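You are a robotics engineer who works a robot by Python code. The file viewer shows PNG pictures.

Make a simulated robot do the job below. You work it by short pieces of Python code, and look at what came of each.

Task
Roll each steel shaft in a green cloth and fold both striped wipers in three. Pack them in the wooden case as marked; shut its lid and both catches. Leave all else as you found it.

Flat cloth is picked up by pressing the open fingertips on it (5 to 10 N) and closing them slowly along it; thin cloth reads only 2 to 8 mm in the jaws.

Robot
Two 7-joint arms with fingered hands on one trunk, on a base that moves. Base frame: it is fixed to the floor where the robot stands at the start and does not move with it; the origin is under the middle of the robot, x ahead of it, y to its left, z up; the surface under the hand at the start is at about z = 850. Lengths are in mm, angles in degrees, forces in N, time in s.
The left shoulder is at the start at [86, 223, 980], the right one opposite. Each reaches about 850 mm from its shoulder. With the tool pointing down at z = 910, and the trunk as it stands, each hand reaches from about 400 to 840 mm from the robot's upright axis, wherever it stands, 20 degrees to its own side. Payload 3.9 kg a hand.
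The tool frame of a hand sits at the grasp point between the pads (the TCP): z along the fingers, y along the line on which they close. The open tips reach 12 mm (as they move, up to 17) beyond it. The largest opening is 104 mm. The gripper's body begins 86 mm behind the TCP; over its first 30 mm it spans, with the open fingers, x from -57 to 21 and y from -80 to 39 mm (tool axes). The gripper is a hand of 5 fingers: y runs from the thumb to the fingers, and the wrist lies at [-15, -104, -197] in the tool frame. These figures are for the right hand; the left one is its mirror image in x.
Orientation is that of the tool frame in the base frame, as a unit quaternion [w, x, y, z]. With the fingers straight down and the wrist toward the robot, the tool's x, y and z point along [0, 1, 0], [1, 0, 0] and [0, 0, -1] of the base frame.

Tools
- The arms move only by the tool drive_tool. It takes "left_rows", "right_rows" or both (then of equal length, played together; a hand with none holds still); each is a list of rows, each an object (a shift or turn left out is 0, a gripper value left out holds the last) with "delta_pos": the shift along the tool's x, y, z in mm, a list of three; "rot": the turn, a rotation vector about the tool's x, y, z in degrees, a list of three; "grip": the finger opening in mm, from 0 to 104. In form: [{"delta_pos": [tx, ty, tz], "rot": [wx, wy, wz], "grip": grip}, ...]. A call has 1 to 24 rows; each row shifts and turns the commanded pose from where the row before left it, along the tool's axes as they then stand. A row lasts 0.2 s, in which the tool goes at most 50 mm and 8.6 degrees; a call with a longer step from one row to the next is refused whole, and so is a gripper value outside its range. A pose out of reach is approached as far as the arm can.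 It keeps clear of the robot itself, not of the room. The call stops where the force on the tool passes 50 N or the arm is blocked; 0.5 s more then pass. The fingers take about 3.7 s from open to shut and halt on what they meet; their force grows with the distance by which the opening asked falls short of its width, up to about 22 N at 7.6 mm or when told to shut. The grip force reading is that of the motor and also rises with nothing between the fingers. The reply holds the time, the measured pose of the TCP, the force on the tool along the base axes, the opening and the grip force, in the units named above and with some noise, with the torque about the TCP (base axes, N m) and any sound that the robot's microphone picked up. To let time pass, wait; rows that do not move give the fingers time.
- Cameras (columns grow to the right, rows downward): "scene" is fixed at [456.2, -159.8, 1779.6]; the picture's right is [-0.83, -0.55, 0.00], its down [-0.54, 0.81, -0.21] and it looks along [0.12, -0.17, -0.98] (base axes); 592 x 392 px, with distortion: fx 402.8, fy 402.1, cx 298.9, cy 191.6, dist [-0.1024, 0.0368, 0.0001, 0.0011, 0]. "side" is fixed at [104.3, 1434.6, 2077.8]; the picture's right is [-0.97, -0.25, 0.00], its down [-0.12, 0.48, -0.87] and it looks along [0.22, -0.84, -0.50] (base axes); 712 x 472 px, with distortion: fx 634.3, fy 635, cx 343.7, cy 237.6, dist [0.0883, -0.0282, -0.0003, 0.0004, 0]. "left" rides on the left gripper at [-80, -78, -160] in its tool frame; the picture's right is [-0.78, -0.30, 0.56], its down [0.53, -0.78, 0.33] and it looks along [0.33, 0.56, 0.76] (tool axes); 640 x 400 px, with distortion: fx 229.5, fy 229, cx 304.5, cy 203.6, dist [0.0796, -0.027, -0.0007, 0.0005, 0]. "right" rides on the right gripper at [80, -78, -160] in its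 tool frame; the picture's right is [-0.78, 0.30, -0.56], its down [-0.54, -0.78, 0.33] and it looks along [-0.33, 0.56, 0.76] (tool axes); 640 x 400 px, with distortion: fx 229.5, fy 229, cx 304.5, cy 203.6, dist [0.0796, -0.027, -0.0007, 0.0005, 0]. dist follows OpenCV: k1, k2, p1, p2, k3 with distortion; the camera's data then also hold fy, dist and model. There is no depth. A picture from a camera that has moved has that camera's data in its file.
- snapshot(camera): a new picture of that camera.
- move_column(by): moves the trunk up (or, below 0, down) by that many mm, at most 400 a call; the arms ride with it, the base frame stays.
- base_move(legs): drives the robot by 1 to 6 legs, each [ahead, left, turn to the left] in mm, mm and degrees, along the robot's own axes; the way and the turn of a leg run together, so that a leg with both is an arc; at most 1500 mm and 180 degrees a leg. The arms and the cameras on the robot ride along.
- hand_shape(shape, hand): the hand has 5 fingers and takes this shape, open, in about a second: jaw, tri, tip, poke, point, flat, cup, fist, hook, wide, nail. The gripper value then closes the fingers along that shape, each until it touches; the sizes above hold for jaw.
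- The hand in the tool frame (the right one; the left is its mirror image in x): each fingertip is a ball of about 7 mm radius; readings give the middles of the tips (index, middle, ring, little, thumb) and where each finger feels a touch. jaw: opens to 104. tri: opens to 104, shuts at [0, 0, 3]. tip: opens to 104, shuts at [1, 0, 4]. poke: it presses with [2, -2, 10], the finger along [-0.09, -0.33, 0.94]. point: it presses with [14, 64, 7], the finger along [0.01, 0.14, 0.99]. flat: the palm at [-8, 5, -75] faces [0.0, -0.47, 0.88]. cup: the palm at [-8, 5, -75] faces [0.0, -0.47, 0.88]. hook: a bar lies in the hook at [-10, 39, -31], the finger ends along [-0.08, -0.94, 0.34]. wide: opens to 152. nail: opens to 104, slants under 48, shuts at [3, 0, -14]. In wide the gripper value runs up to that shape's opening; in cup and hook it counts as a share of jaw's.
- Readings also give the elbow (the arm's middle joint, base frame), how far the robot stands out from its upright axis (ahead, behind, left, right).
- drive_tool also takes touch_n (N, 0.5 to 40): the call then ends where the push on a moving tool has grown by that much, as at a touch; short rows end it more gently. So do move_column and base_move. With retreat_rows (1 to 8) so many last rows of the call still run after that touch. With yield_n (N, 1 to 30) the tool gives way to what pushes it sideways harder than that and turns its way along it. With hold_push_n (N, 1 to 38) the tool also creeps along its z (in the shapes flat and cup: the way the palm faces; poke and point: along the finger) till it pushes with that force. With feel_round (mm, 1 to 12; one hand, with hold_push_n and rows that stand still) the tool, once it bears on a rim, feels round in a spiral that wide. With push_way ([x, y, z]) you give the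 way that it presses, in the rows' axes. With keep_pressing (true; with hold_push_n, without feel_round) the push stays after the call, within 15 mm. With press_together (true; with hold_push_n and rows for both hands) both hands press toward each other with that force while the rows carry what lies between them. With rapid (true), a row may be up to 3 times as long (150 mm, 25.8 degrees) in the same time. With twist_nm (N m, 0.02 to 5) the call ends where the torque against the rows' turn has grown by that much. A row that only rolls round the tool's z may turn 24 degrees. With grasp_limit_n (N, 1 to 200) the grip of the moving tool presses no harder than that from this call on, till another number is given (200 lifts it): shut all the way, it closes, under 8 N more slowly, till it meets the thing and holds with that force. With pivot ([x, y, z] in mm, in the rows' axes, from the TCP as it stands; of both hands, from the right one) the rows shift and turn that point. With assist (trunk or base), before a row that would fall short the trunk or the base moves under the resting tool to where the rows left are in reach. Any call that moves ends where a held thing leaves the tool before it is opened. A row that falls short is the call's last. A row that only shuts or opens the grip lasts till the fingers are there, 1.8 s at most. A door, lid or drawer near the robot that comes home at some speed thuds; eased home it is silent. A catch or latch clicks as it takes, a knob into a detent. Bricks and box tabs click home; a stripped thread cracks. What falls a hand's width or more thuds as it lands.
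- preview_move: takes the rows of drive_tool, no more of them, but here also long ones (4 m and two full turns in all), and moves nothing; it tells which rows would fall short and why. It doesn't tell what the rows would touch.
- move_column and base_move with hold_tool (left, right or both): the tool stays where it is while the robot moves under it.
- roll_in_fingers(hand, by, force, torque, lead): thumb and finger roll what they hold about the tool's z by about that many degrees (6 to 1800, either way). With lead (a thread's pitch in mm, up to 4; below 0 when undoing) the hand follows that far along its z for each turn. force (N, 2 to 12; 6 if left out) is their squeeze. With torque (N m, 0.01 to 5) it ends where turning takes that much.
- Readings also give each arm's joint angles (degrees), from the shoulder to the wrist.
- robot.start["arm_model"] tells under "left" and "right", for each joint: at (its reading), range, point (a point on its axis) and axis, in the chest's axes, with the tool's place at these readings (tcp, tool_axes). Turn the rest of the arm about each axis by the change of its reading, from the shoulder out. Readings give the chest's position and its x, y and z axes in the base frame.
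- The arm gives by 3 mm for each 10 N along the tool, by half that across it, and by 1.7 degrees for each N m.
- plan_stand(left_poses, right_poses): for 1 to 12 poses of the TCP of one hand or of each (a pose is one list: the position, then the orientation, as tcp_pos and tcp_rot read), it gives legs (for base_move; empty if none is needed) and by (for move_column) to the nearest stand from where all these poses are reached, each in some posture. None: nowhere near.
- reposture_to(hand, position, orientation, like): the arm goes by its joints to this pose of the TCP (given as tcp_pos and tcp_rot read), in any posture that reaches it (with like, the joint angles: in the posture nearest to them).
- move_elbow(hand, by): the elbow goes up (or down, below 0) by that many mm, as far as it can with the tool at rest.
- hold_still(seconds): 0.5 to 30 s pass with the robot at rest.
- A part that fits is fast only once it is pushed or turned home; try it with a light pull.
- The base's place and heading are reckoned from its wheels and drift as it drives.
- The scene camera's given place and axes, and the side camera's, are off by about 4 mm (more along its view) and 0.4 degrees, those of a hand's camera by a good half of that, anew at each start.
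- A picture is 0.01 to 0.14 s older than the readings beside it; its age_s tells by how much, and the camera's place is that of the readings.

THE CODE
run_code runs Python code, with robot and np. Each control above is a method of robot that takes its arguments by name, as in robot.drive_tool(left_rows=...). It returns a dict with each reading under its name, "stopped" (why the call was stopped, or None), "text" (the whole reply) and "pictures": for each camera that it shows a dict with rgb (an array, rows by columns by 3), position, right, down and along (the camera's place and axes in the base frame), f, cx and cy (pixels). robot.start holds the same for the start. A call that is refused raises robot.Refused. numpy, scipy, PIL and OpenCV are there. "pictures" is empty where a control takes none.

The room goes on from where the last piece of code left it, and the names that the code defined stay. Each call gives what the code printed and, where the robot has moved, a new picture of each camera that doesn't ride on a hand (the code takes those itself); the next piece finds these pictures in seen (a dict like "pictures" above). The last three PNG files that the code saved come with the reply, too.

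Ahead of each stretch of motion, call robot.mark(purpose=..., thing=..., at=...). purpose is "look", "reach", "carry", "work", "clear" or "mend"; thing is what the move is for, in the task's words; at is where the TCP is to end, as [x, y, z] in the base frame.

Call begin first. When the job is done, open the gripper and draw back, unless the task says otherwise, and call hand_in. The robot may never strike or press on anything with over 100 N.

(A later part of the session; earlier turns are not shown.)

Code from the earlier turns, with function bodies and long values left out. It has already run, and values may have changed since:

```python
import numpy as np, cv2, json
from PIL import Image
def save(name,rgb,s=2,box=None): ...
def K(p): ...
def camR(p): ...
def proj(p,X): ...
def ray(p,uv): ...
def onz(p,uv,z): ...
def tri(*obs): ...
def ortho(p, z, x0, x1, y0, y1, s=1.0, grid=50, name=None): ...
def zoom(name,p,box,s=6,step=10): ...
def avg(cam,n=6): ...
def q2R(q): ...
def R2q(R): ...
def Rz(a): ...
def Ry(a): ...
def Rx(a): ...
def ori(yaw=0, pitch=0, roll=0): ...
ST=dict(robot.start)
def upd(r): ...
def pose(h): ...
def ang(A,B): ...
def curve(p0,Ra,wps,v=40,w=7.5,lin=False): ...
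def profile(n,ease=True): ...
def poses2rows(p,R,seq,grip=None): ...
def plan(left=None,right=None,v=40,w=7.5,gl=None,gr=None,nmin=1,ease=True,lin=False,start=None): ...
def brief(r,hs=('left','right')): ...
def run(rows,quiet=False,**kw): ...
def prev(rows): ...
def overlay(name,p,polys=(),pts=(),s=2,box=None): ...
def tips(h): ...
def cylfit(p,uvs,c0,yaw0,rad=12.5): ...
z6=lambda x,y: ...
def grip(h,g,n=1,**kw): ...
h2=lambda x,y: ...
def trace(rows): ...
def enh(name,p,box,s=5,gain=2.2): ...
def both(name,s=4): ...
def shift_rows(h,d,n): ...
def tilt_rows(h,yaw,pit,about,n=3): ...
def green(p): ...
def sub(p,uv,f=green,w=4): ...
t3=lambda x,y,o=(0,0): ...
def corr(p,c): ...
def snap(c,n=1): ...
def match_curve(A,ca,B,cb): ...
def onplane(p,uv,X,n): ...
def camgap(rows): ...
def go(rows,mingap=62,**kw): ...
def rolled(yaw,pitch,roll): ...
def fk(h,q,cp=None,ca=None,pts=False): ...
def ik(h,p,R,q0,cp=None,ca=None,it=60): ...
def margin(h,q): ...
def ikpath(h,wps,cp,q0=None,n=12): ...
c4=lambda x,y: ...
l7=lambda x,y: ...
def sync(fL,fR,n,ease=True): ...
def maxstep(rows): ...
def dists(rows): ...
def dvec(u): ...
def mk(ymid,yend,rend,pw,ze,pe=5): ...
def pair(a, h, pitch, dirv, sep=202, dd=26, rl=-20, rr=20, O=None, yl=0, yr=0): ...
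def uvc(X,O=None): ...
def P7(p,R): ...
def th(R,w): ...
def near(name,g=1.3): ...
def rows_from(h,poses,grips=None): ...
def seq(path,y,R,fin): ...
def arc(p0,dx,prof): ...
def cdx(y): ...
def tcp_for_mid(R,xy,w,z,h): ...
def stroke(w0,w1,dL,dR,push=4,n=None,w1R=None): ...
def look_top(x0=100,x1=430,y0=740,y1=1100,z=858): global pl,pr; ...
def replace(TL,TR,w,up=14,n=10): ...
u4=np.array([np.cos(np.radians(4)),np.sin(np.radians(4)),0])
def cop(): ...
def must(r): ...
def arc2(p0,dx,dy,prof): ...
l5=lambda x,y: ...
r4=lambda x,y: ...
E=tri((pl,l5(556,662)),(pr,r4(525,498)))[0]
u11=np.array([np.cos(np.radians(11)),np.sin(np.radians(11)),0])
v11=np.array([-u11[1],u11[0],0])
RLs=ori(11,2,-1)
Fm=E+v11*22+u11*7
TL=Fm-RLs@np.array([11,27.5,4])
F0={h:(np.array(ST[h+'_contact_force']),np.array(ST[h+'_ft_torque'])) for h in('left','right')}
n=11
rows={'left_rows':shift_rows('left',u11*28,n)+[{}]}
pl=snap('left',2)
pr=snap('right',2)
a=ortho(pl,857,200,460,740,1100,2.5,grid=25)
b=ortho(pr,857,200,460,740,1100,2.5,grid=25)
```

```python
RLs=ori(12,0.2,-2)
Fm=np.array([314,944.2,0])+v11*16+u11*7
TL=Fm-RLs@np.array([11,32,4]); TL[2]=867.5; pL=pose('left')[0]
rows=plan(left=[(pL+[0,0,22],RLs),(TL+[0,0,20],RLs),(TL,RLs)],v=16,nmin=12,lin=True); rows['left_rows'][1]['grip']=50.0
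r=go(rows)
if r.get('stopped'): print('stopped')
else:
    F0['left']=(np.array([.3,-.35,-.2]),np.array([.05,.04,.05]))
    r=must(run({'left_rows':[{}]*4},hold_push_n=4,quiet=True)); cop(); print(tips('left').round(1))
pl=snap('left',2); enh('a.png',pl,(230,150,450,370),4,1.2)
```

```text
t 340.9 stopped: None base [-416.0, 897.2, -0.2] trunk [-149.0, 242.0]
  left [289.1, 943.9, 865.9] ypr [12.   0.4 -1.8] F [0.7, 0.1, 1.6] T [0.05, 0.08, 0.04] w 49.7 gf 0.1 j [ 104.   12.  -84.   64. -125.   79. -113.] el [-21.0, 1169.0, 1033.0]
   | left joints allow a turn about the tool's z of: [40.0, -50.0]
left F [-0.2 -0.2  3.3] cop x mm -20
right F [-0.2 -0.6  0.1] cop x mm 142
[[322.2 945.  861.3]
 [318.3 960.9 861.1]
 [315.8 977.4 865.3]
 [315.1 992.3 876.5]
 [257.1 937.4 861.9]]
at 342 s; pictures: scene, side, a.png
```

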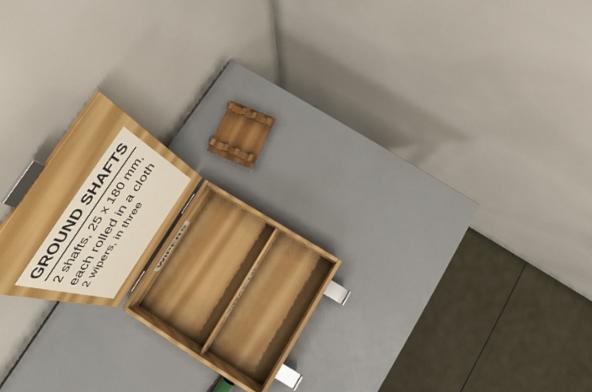

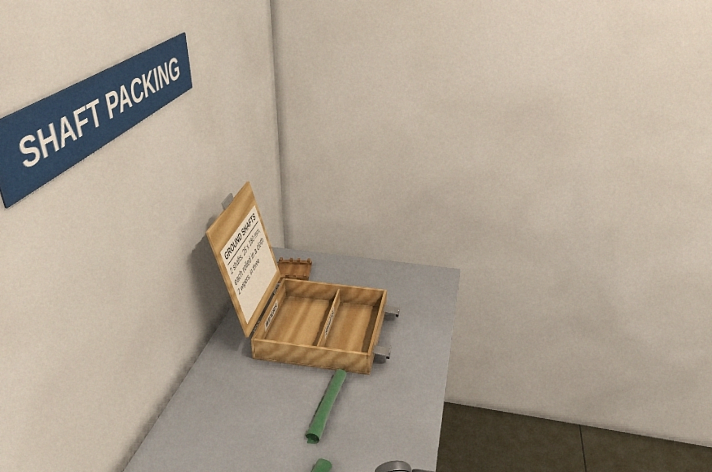

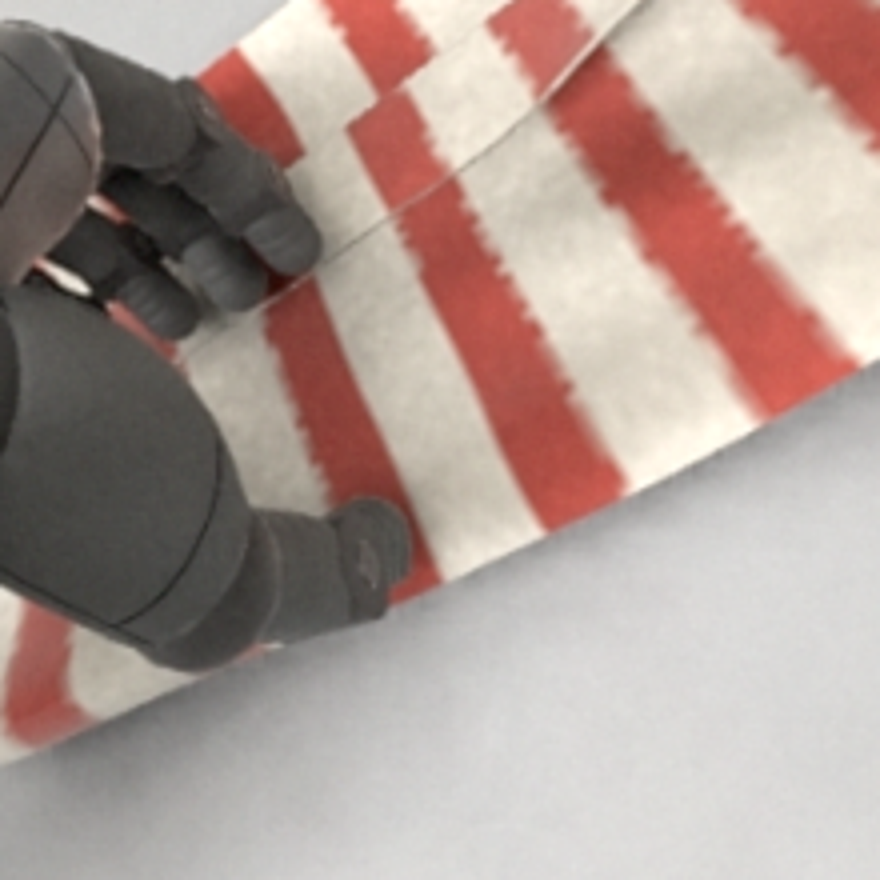

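```python
pL,RL=pose('left')
rows=plan(left=[(pL+u11*29,ori(12,0.6,-2))],v=3,nmin=12,ease=False); n=len(rows['left_rows'])
for i in range(n): rows['left_rows'][i]['grip']=50+54*(i+1)/n
rows['left_rows']+=[{},{}]
r=must(run(rows,hold_push_n=4.5)); cop(); print(tips('left').round(1))
pl=snap('left',2); save('a.png',pl['rgb'],2); pr=snap('right',2); save('b.png',pr['rgb'],2)
```

```text
t 345.5 stopped: None base [-415.9, 897.2, -0.2] trunk [-149.0, 242.0]
  left [319.0, 949.9, 862.6] ypr [12.   1.2 -2. ] F [0.7, -0.7, 3.6] T [0.15, -0.24, 0.03] w 103.0 gf 0.3 j [ 103.    9.  -84.   54. -124.   74. -118.] el [-19.0, 1152.0, 1031.0]
   | left_mean force: [-0.4, -0.66, 3.74]
   | right_mean force: [0.58, 0.23, -0.15]
   | left joints allow a turn about the tool's z of: [40.0, -40.0]
left F [-0.7 -0.3  3.9] cop x mm 73
right F [-0.2 -0.6  0.1] cop x mm 175
[[ 376.   955.6  860.9]
 [ 377.   973.6  860.1]
 [ 371.8  990.1  862.7]
 [ 364.4 1005.2  881.6]
 [ 260.   937.5  861. ]]
at 345 s; pictures: scene, side, a.png, b.png
```

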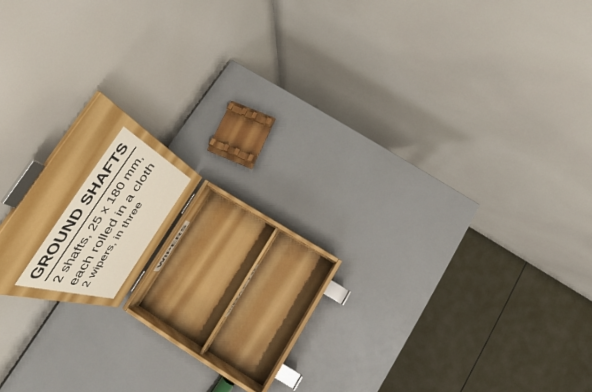

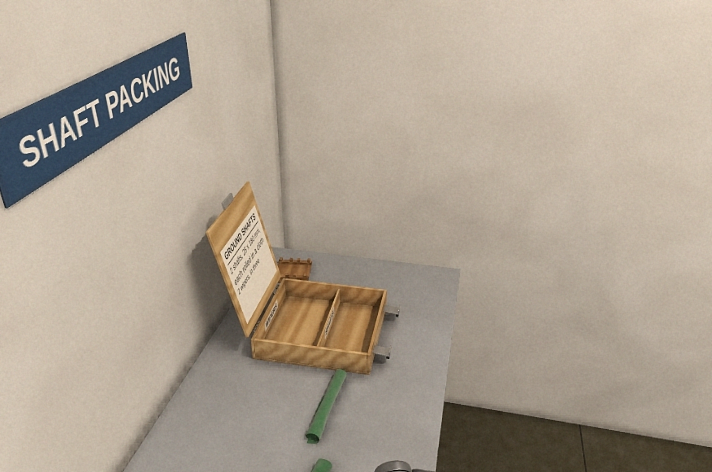

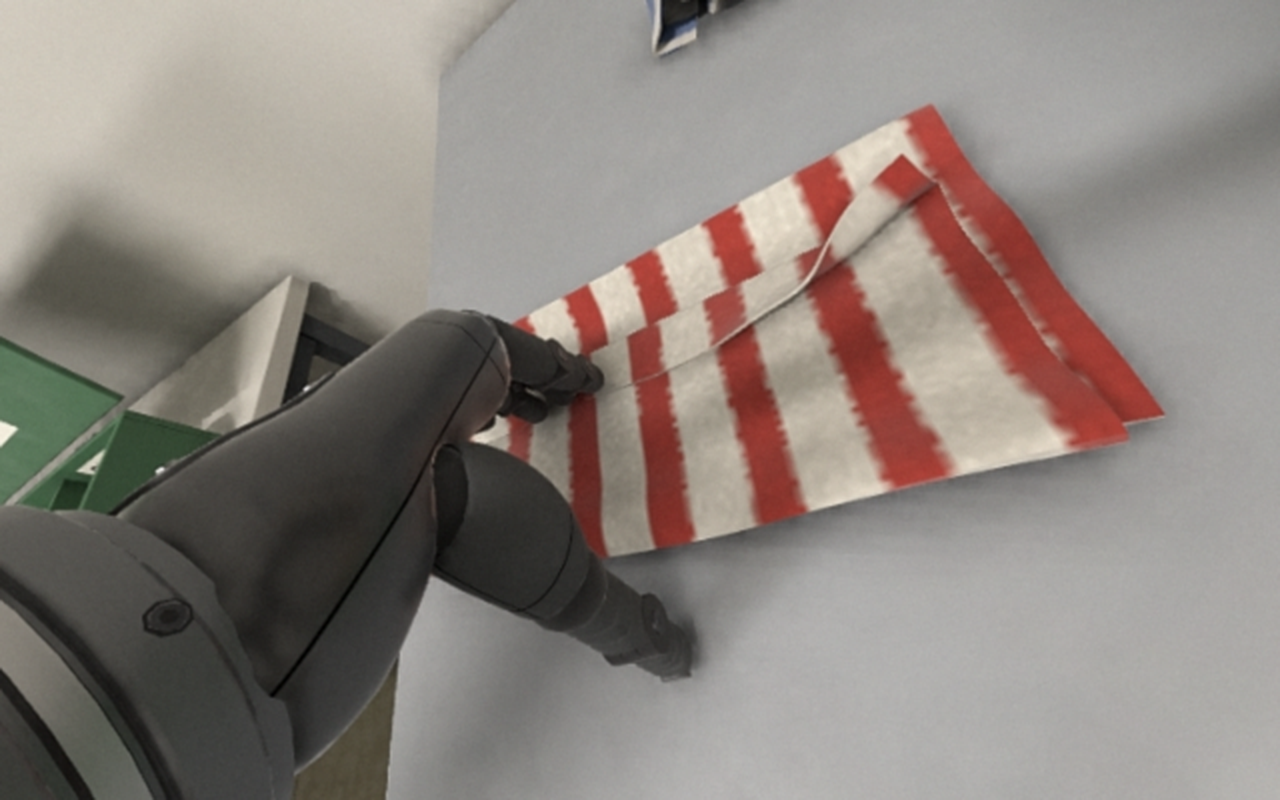

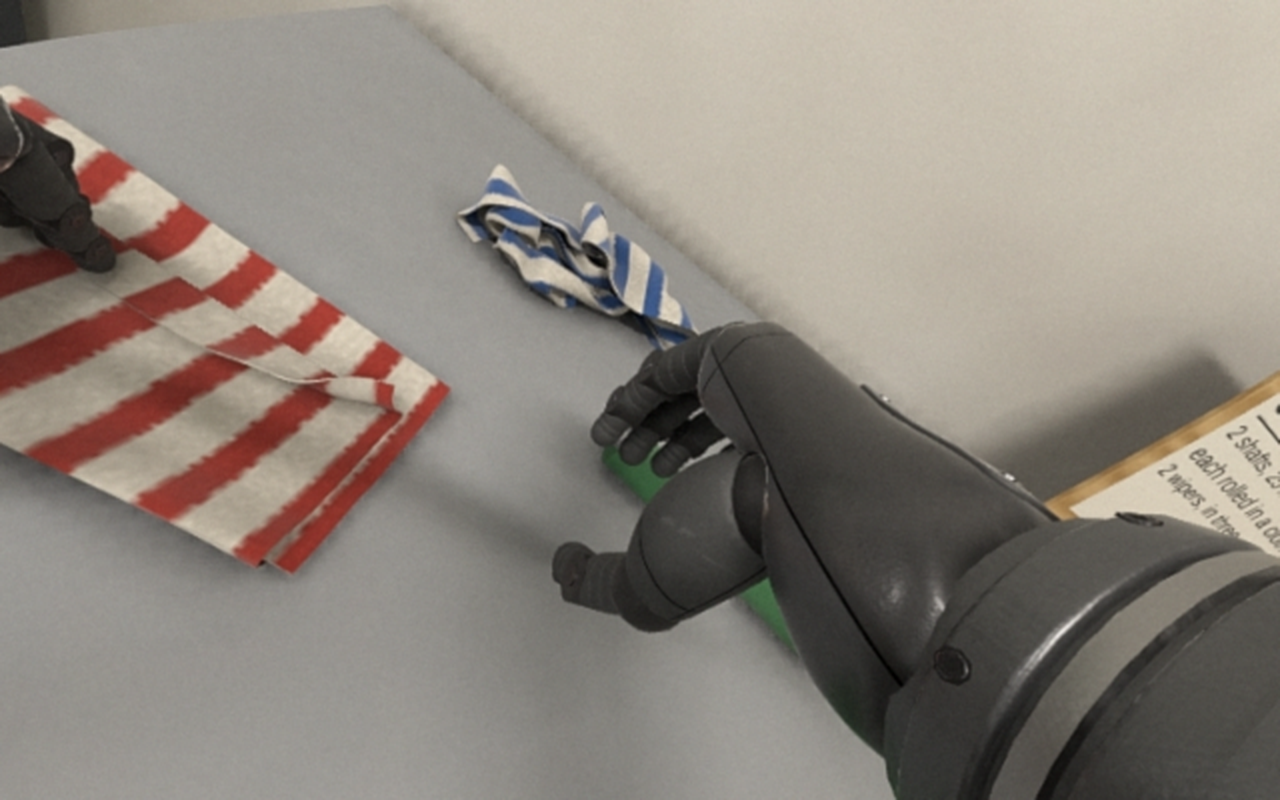

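```python
for nm,uv in [('edge s4R',(668,372)),('edge s5R',(750,325)),('crease s4',(645,330)),('fold2 s3',(600,556)),('fold2 s4',(675,545))]:
    print(nm,onz(pl,h2(*uv),859).round(1))
pL,RL=pose('left'); Fm=tips('left')[:2].mean(0)
RLs=ori(4,0.2,-1); TL=Fm-RLs@np.array([2.5,29,4]); TL[2]=867
rows=plan(left=[(pL+[0,0,22],RLs),(TL+[0,0,20],RLs),(TL,RLs)],v=16,nmin=12,lin=True); rows['left_rows'][1]['grip']=44.0
r=must(go(rows))
r=must(run({'left_rows':[{}]*5},hold_push_n=10,quiet=True)); cop(); print(tips('left').round(1))
pl=snap('left',2); enh('a.png',pl,(230,150,450,370),4,1.2)
```

```text
edge s4R [364.7 919.6 859. ]
edge s5R [370.1 881.2 859. ]
crease s4 [392.2 926.5 859. ]
fold2 s3 [294.8 964.4 859. ]
fold2 s4 [291.9 931.2 859. ]
t 348.4 stopped: None base [-416.0, 897.2, -0.2] trunk [-149.0, 242.0]
  left [346.9, 960.3, 865.3] ypr [ 4.  -0.1 -1.2] F [0.1, -0.3, 1.6] T [0.05, -0.02, 0.04] w 43.9 gf 0.1 j [ 104.    5.  -82.   41. -118.   67. -137.] el [-18.0, 1132.0, 1033.0]
   | left joints allow a turn about the tool's z of: [20.0, -20.0]
left F [-0.7  1.1  7.6] cop x mm 21
right F [-0.4 -0.5  0.1] cop x mm 116
[[ 377.3  956.4  860.8]
 [ 374.7  973.3  860.4]
 [ 375.7  989.   863.5]
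 [ 375.3 1004.4  875.7]
 [ 317.3  958.   860.7]]
at 350 s; pictures: scene, side, a.png
```

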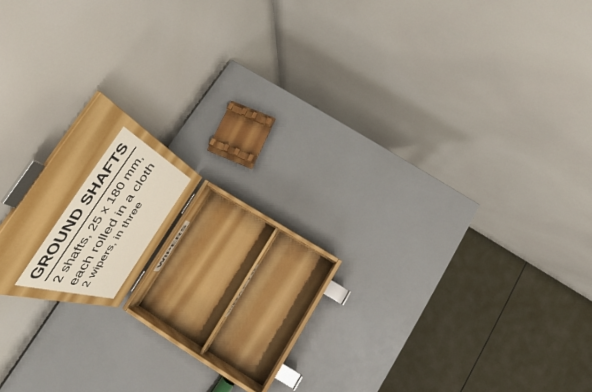

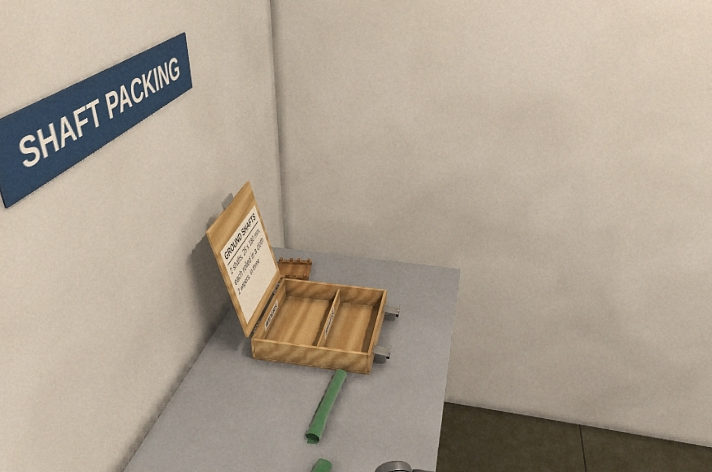

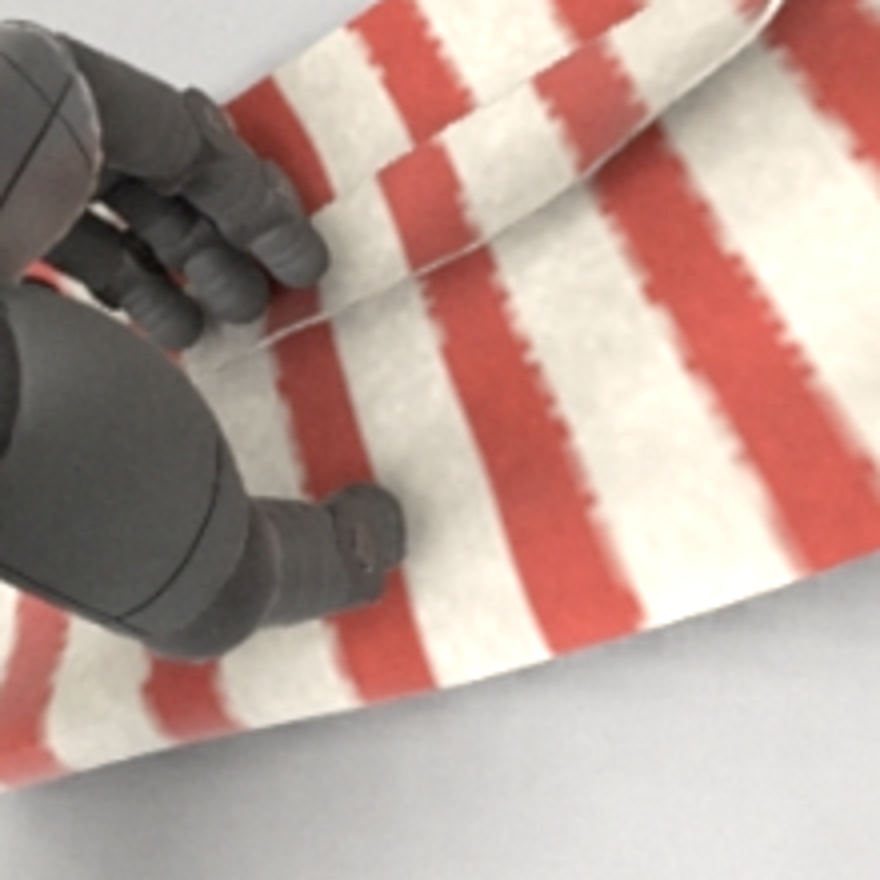

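```python
def half(w0,w1,dp,dx):
    pL,RL=pose('left'); n=int(np.ceil((w1-w0)/4.5))
    rows={'left_rows':shift_rows('left',u4*dx,n)+[{},{}]}
    for i in range(n):
        rows['left_rows'][i]['grip']=w0+(w1-w0)*(i+1)/n
        rows['left_rows'][i]['rot']=[float(x) for x in RL.T@(np.array([np.sin(np.radians(4)),-np.cos(np.radians(4)),0])*dp/n)]
    return run(rows,hold_push_n=10)
RL=pose('left')[1]
r=must(run({'left_rows':[{'rot':[float(x) for x in RL.T@np.array([0.07,-1,0])*0.65]}]*2+[{}]*2},hold_push_n=10)); cop()
r=must(half(44,70,0.4,8)); cop(); print(tips('left').round(1))
pl=snap('left',2); enh('a.png',pl,(230,100,550,380),4,1.2)
```

```text
t 350.9 stopped: None base [-416.0, 897.2, -0.2] trunk [-149.0, 242.0]
  left [346.5, 959.9, 864.6] ypr [ 4.1  1.3 -1.2] F [-1.2, 1.0, 10.8] T [0.1, 0.09, 0.04] w 42.8 gf 0.1 j [ 103.    6.  -83.   43. -120.   67. -135.] el [-18.0, 1136.0, 1031.0]
   | left_mean force: [-1.02, 0.3, 9.88]
   | right_mean force: [0.39, 0.4, -0.01]
   | left joints allow a turn about the tool's z of: [20.0, -30.0]
left F [-1.3  0.6 10.1] cop x mm -4
right F [-0.4 -0.4  0.2] cop x mm 48
t 353.1 stopped: None base [-416.0, 897.2, -0.2] trunk [-149.0, 242.0]
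  left [352.1, 959.9, 864.0] ypr [ 4.   0.8 -1.4] F [-2.2, -0.5, 11.9] T [0.03, 0.58, 0.04] w 58.7 gf 3.9 j [ 103.    4.  -82.   38. -119.   66. -137.] el [-18.0, 1126.0, 1032.0]
   | left_mean force: [-0.58, -0.14, 9.87]
   | right_mean force: [0.41, 0.45, 0.09]
   | left joints allow a turn about the tool's z of: [20.0, -20.0]
left F [-0.9  0.2 10.1] cop x mm -53
right F [-0.4 -0.4  0.3] cop x mm 48
[[ 385.5  955.8  860.3]
 [ 390.2  973.9  860.2]
 [ 385.9  990.5  863.6]
 [ 386.5 1005.8  874.8]
 [ 315.7  957.7  860.1]]
at 353 s; pictures: scene, side, a.png
```

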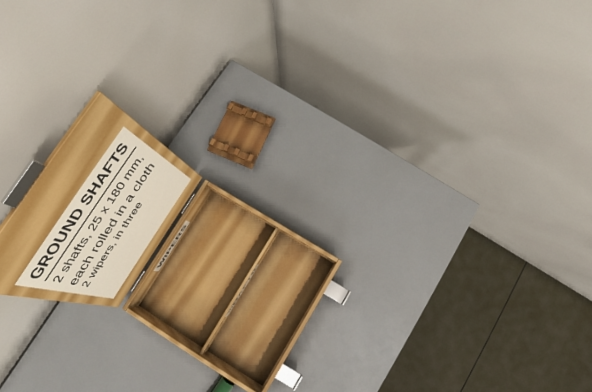

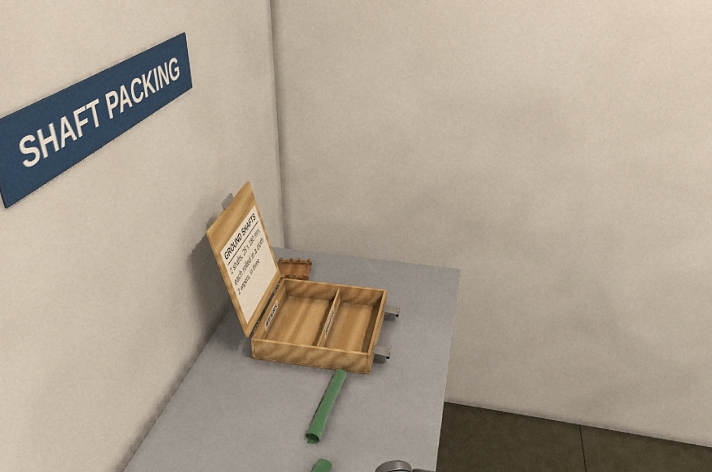

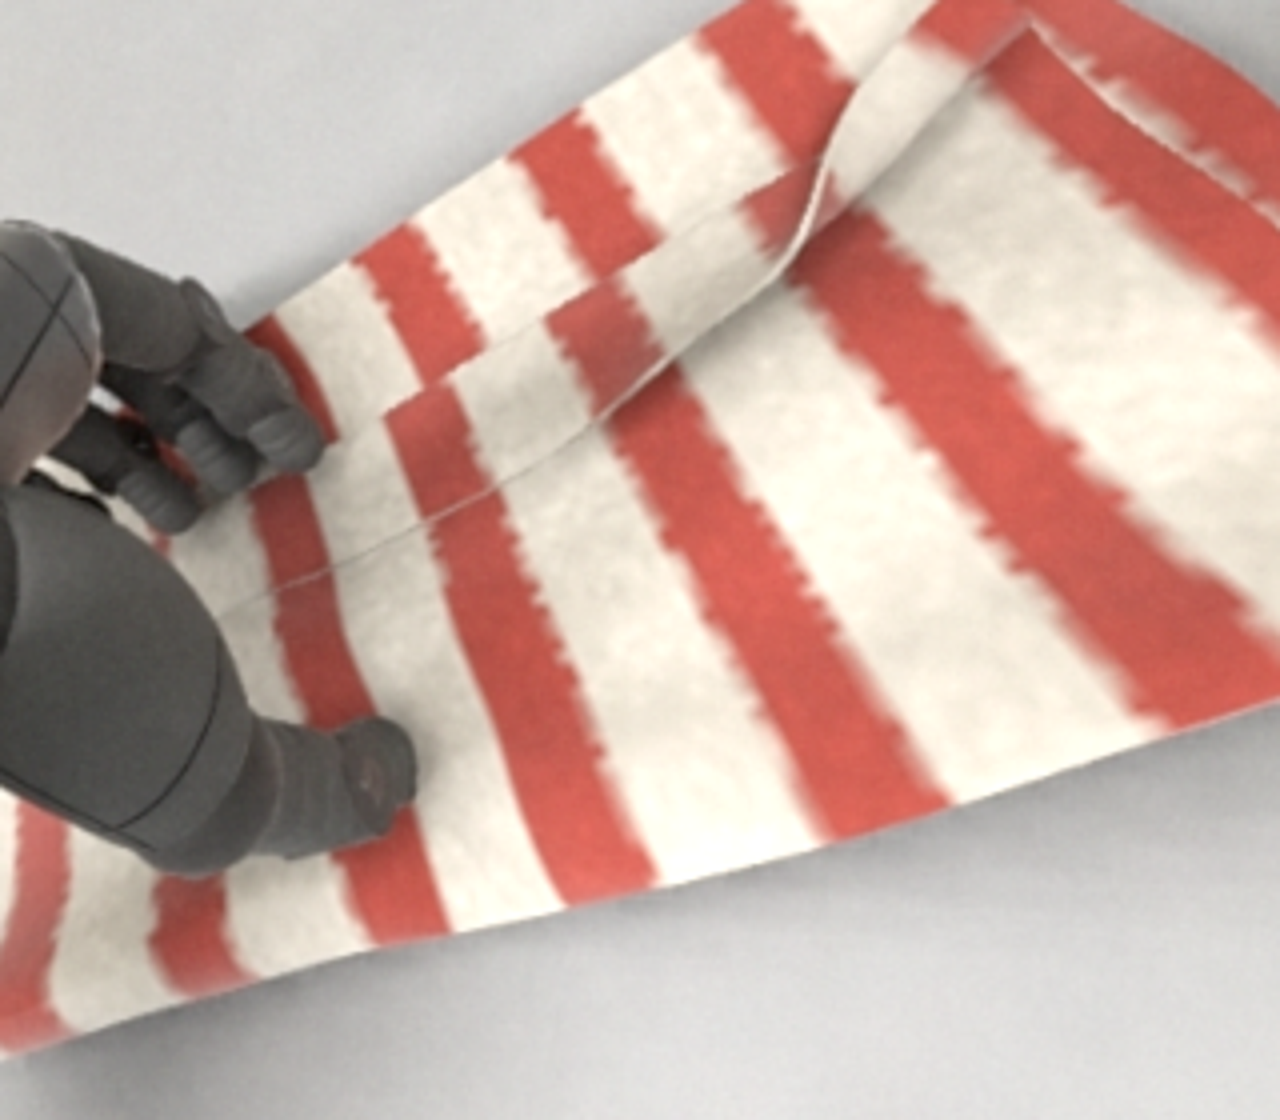

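```python
l4=lambda x,y:(230+x/4-.5,100+y/4-.5)
H=[onz(pl,l4(*u),858) for u in [(1030,22),(850,205),(585,295),(415,400),(275,480)]]; print(np.round(H,1))
pL,RL=pose('left')
RZ=ori(-18,28,0); tz=th(RZ,36)
t0=np.array([H[0][0]-16,832,863.0])
rows=plan(left=[(pL+[-3,0,26],ori(2,6,-1)),(t0-tz+[-6,6,38],RZ)],right=[((325,610,985),ori(5,15,4))],v=28); rows['left_rows'][1]['grip']=36.0
print(min(camgap(rows))); prev(rows)
st={'left':trace(rows)['left'][-1]}
print(ikpath('left',[(t0-tz,RZ),(np.array([380,1075,863])-tz,ori(-5,28,0))],None))
```

```text
[[388.3 807.3 858. ]
 [373.4 843.3 858. ]
 [383.9 888.1 858. ]
 [381.6 928.8 858. ]
 [381.  967.  858. ]]
141
9 rows: every row is in reach
left fingertips at the last pose, as now bent (base frame): [[415.0, 817.0, 920.0], [425.0, 831.0, 922.0], [425.0, 849.0, 924.0], [426.0, 865.0, 936.0], [359.0, 841.0, 888.0]]
right fingertips at the last pose, as now bent (base frame): [[354.0, 619.0, 988.0], [356.0, 602.0, 987.0], [358.0, 586.0, 990.0], [358.0, 569.0, 1001.0], [298.0, 607.0, 974.0]]
(array([  98.,   26.,  -86.,   60., -140.,   38., -128.]), np.float64(1.0), array([ -44., 1251., 1003.]))
at 353 s; pictures: scene, side
```

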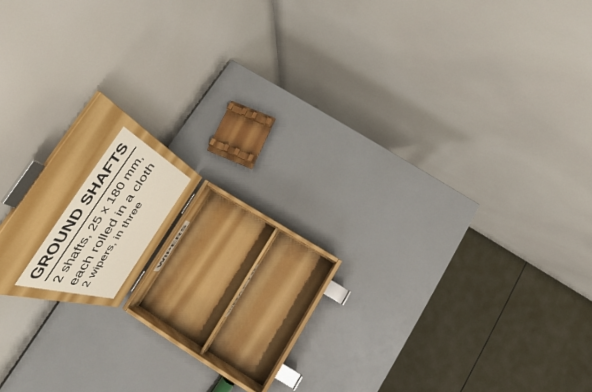

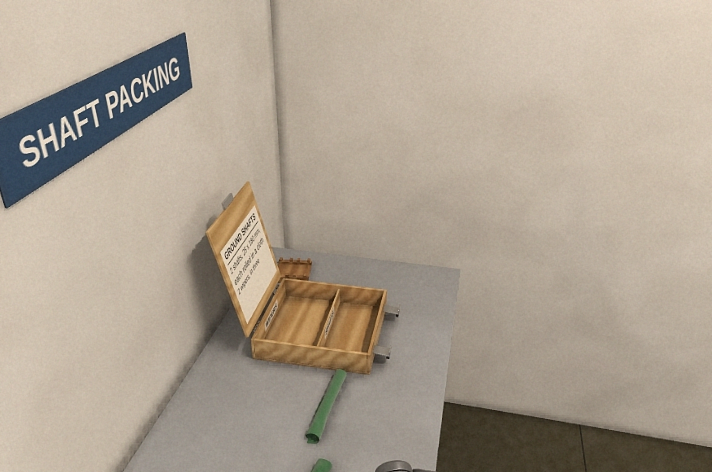

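```python
t0=np.array([370,822,863.5])
rows=plan(left=[(pL+[-3,0,26],ori(2,6,-1)),(t0-tz+[-14,6,32],RZ),(t0-tz,RZ)],right=[((325,610,985),ori(5,15,4))],v=26); rows['left_rows'][1]['grip']=36.0
robot.mark(purpose='mend',thing='red striped wiper (turn the hem out)',at=(t0-tz).round().tolist())
r=must(go(rows)); print(tips('left').round(1))
pl=snap('left',2); save('a.png',pl['rgb'],2); pr=snap('right',2); enh('b.png',pr,(60,120,340,320),4,1.4)
```

```text
t 354.3 stopped: stopped in row 3 (left hand): the held thing left the tool; the commanded pose is now the measured one base [-415.9, 897.2, -0.2] trunk [-149.0, 242.0]
  left [352.8, 951.5, 887.3] ypr [-0.5  9.3 -1.3] F [0.2, -0.2, -0.3] T [0.03, 0.0, 0.05] w 38.6 gf 0.1 j [ 104.   10.  -84.   53. -124.   62. -131.] el [-21.0, 1163.0, 1036.0]
  right [341.8, 695.2, 965.2] ypr [ 5.  12.4  3.8] F [0.6, 0.3, 0.2] T [-0.03, 0.09, -0.01] w 44.2 gf 0.1 j [ 96.  27. -53.  64.  52. -71.  24.] el [-50.0, 540.0, 1003.0]
   | left joints allow a turn about the tool's z of: [20.0, -40.0]
   | right joints allow a turn about the tool's z of: [80.0, -50.0]
Traceback (most recent call last):
  File "code139", line 4, in <module>
    r=must(go(rows)); print(tips('left').round(1))
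  File "code122", line 2, in must
    if r.get('stopped'): raise RuntimeError('stopped: '+r['stopped'])
                         ^^^^^^^^^^^^^^^^^^^^^^^^^^^^^^^^^^^^^^^^^^^^
RuntimeError: stopped: stopped in row 3 (left hand): the held thing left the tool; the commanded pose is now the measured one
at 354 s; pictures: scene, side
```

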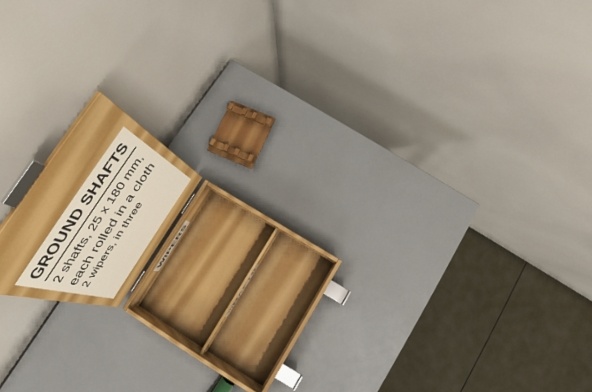

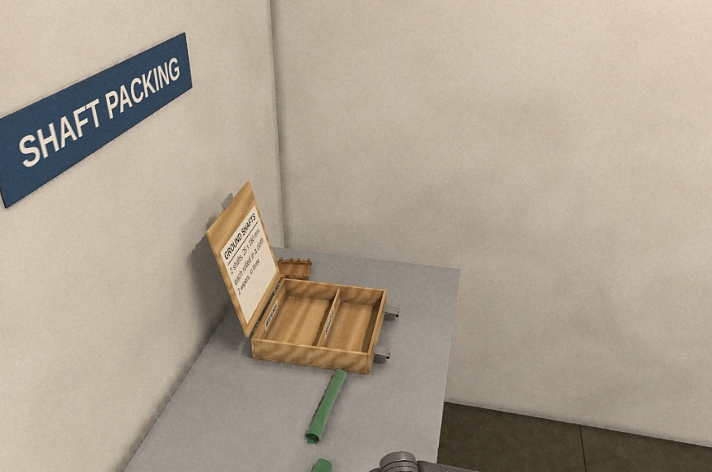

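```python
rows=plan(left=[(t0-tz+[-14,6,32],RZ),(t0-tz,RZ)],right=[((325,610,985),ori(5,15,4))],v=26,gl=36)
r=must(go(rows)); print(tips('left').round(1))
pl=snap('left',2); save('a.png',pl['rgb'],2); pr=snap('right',2); enh('b.png',pr,(60,120,340,320),4,1.4)
```

```text
t 356.9 stopped: None base [-416.0, 897.2, -0.2] trunk [-149.0, 242.0]
  left [390.6, 814.9, 877.5] ypr [-17.9  27.8  -0. ] F [0.3, 0.0, -0.1] T [0.0, 0.01, 0.0] w 36.6 gf 0.1 j [ 100.   -5.  -88.   38. -135.   34. -133.] el [-22.0, 1076.0, 1009.0]
  right [324.2, 610.0, 984.7] ypr [ 4.9 14.7  4.1] F [0.8, 0.5, -0.1] T [-0.05, 0.08, -0.02] w 44.2 gf 0.1 j [ 95.  37. -48.  68.  57. -70.  16.] el [-78.0, 491.0, 999.0]
   | left joints allow a turn about the tool's z of: [10.0, -30.0]
   | right joints allow a turn about the tool's z of: [90.0, -50.0]
[[411.4 802.2 886. ]
 [416.4 817.9 885.5]
 [420.9 832.8 889.3]
 [422.1 848.9 900.6]
 [369.7 822.  862.9]]
at 357 s; pictures: scene, side, a.png, b.png
```

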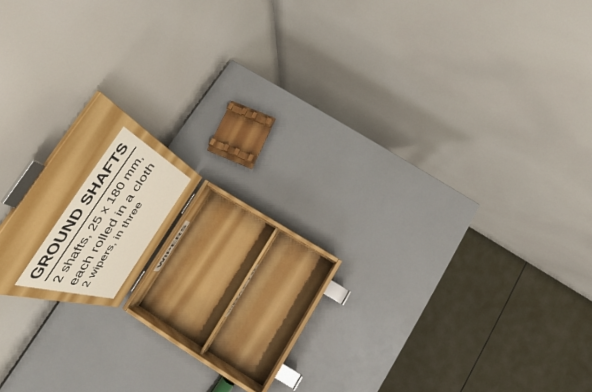

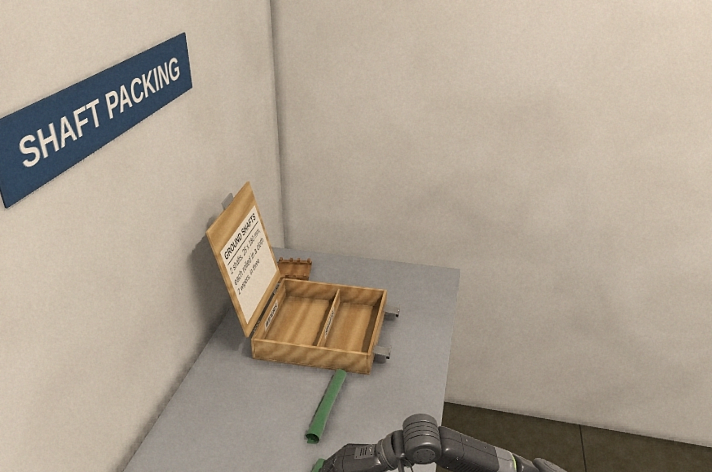

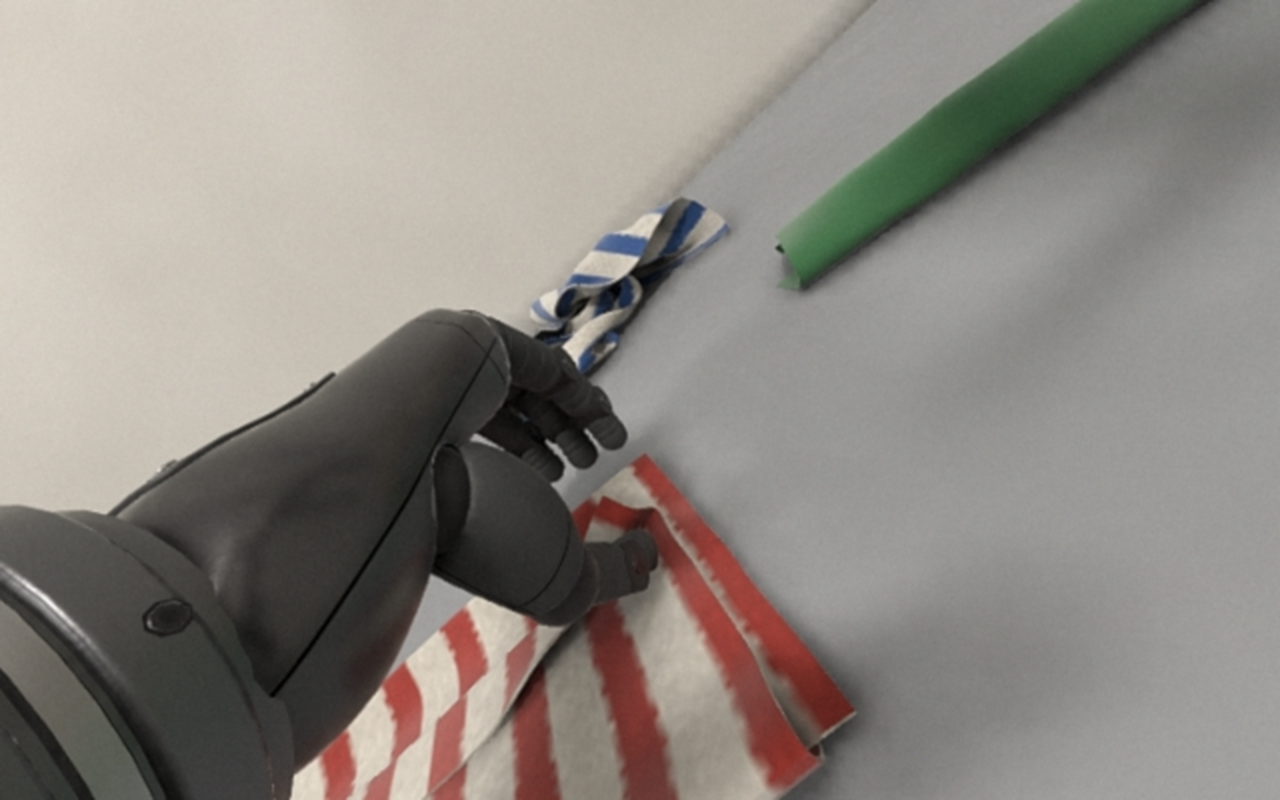

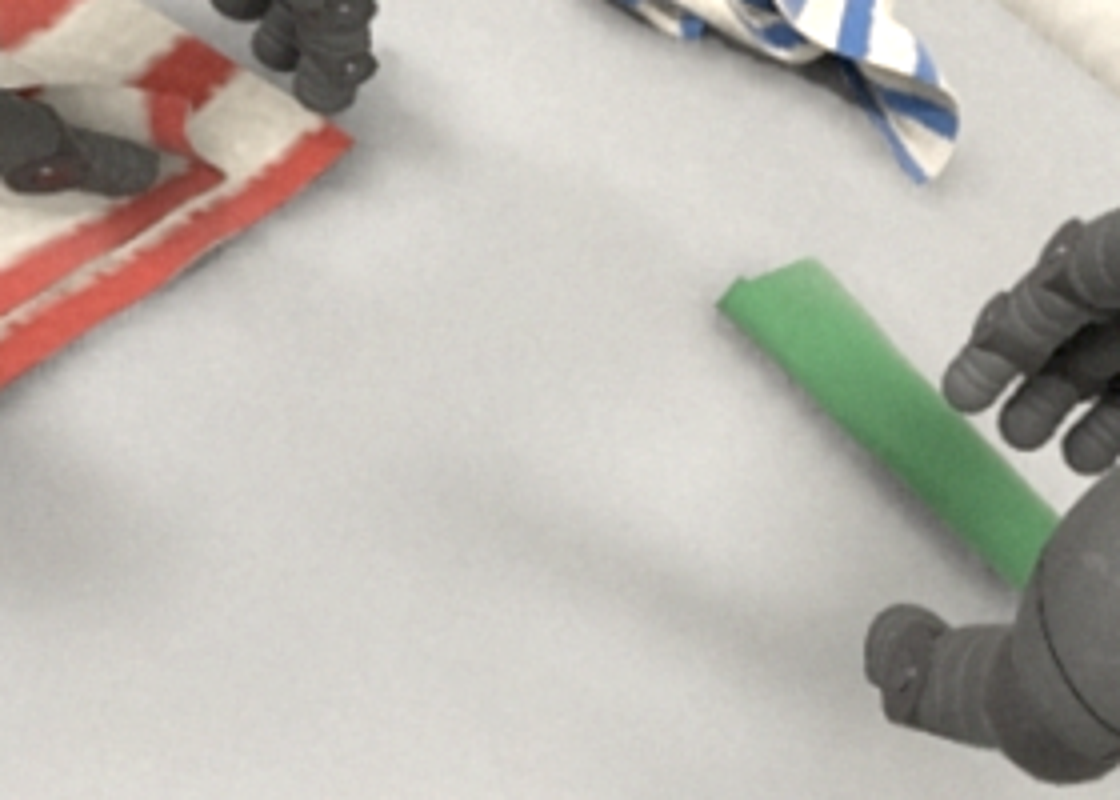

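```python
def tp(x,y,z,R,w=36): return (np.array([x,y,z])-th(R,w),R)
rows=plan(left=[tp(379,845,863.3,ori(-17,27,0)),tp(378,885,863.3,ori(-14,24,0)),tp(376,930,863.3,ori(-10,20,0))],v=10)
r=must(go(rows)); print(tips('left').round(1))
pl=snap('left',2); save('a.png',pl['rgb'],2); pr=snap('right',2); enh('b.png',pr,(0,80,280,300),4,1.4)
```

```text
t 360.2 stopped: None base [-416.0, 897.2, -0.2] trunk [-149.0, 242.0]
  left [399.4, 926.5, 874.3] ypr [-10.1  20.2  -0.3] F [0.3, -0.4, -0.3] T [0.03, 0.0, 0.05] w 36.6 gf 0.0 j [ 101.    6.  -87.   43. -127.   42. -138.] el [-18.0, 1139.0, 1019.0]
   | left joints allow a turn about the tool's z of: [10.0, -40.0]
[[422.7 916.6 879.7]
 [425.4 932.8 879.1]
 [428.3 948.2 882.8]
 [428.8 964.  894.5]
 [377.2 930.  862.7]]
at 361 s; pictures: scene, side, a.png, b.png
```

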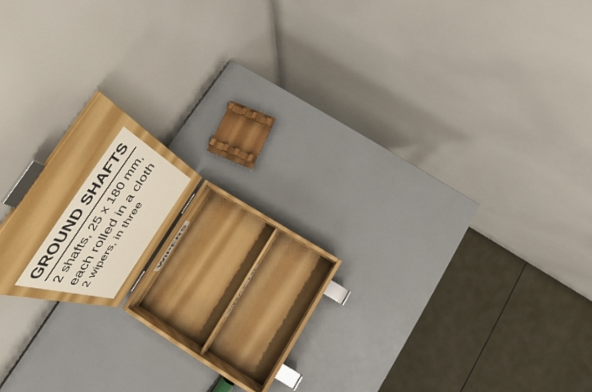

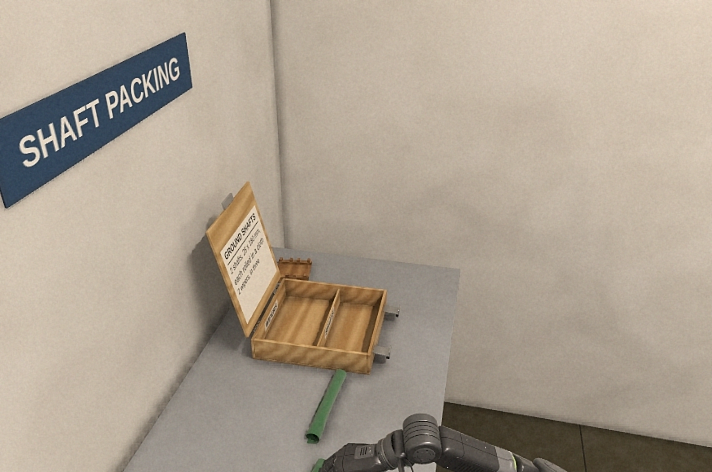

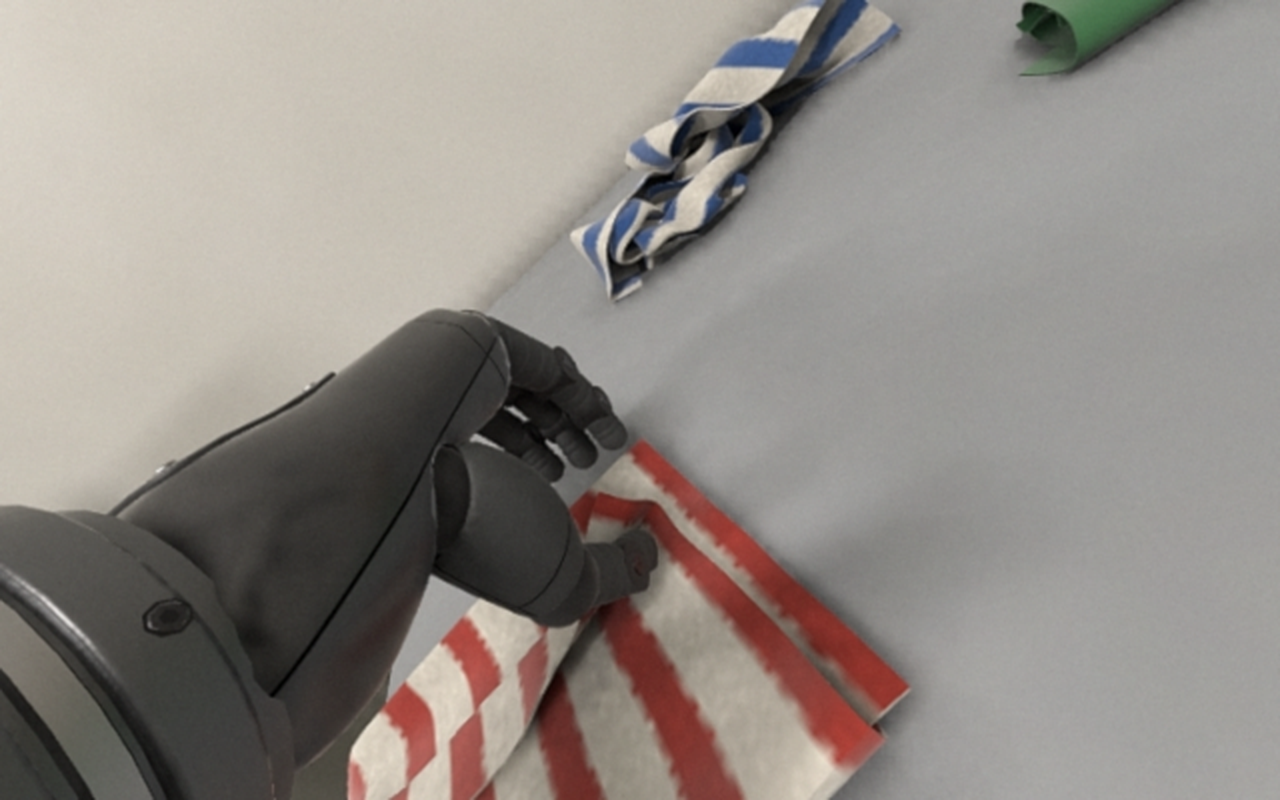

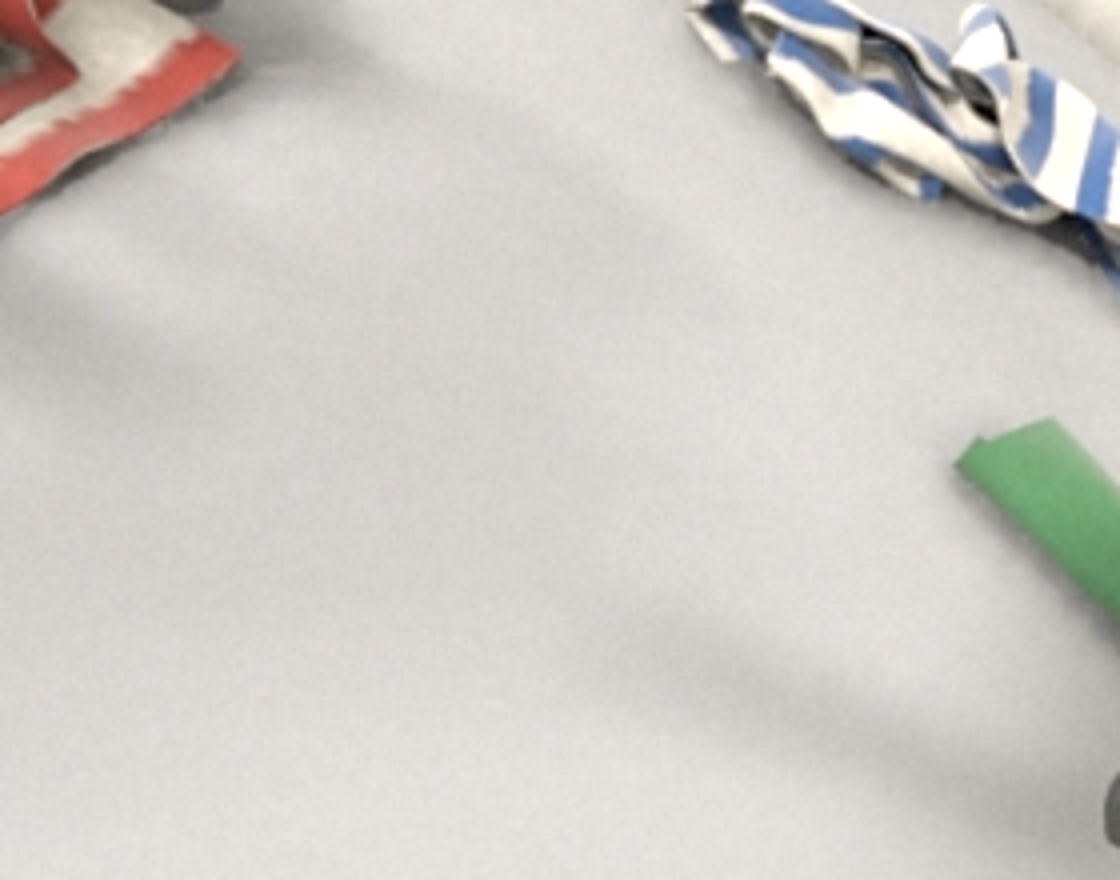

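```python
r=run({'left_rows':shift_rows('left',(0,0,-4),4)},touch_n=3); print(tips('left').round(1))
pl=snap('left',2); ortho(pl,857,250,500,850,1200,3,grid=25,name='c.png')
```

```text
t 362.1 stopped: stopped in row 4 (left hand): the force on the tool changed by as much as was asked; the commanded pose now lies on the row's line, as far along as the tool got base [-416.0, 897.2, -0.2] trunk [-149.0, 242.0]
  left [399.1, 926.4, 873.3] ypr [-10.1  20.1  -0.2] F [0.1, -0.2, 1.1] T [-0.01, -0.01, 0.02] w 35.9 gf 0.1 j [ 101.    6.  -87.   43. -127.   42. -138.] el [-18.0, 1139.0, 1018.0]
   | left joints allow a turn about the tool's z of: [10.0, -40.0]
[[422.4 916.4 878.6]
 [425.1 932.7 878.1]
 [428.  948.1 881.8]
 [428.5 963.9 893.5]
 [376.9 929.9 861.8]]
at 362 s; pictures: scene, side, c.png
```

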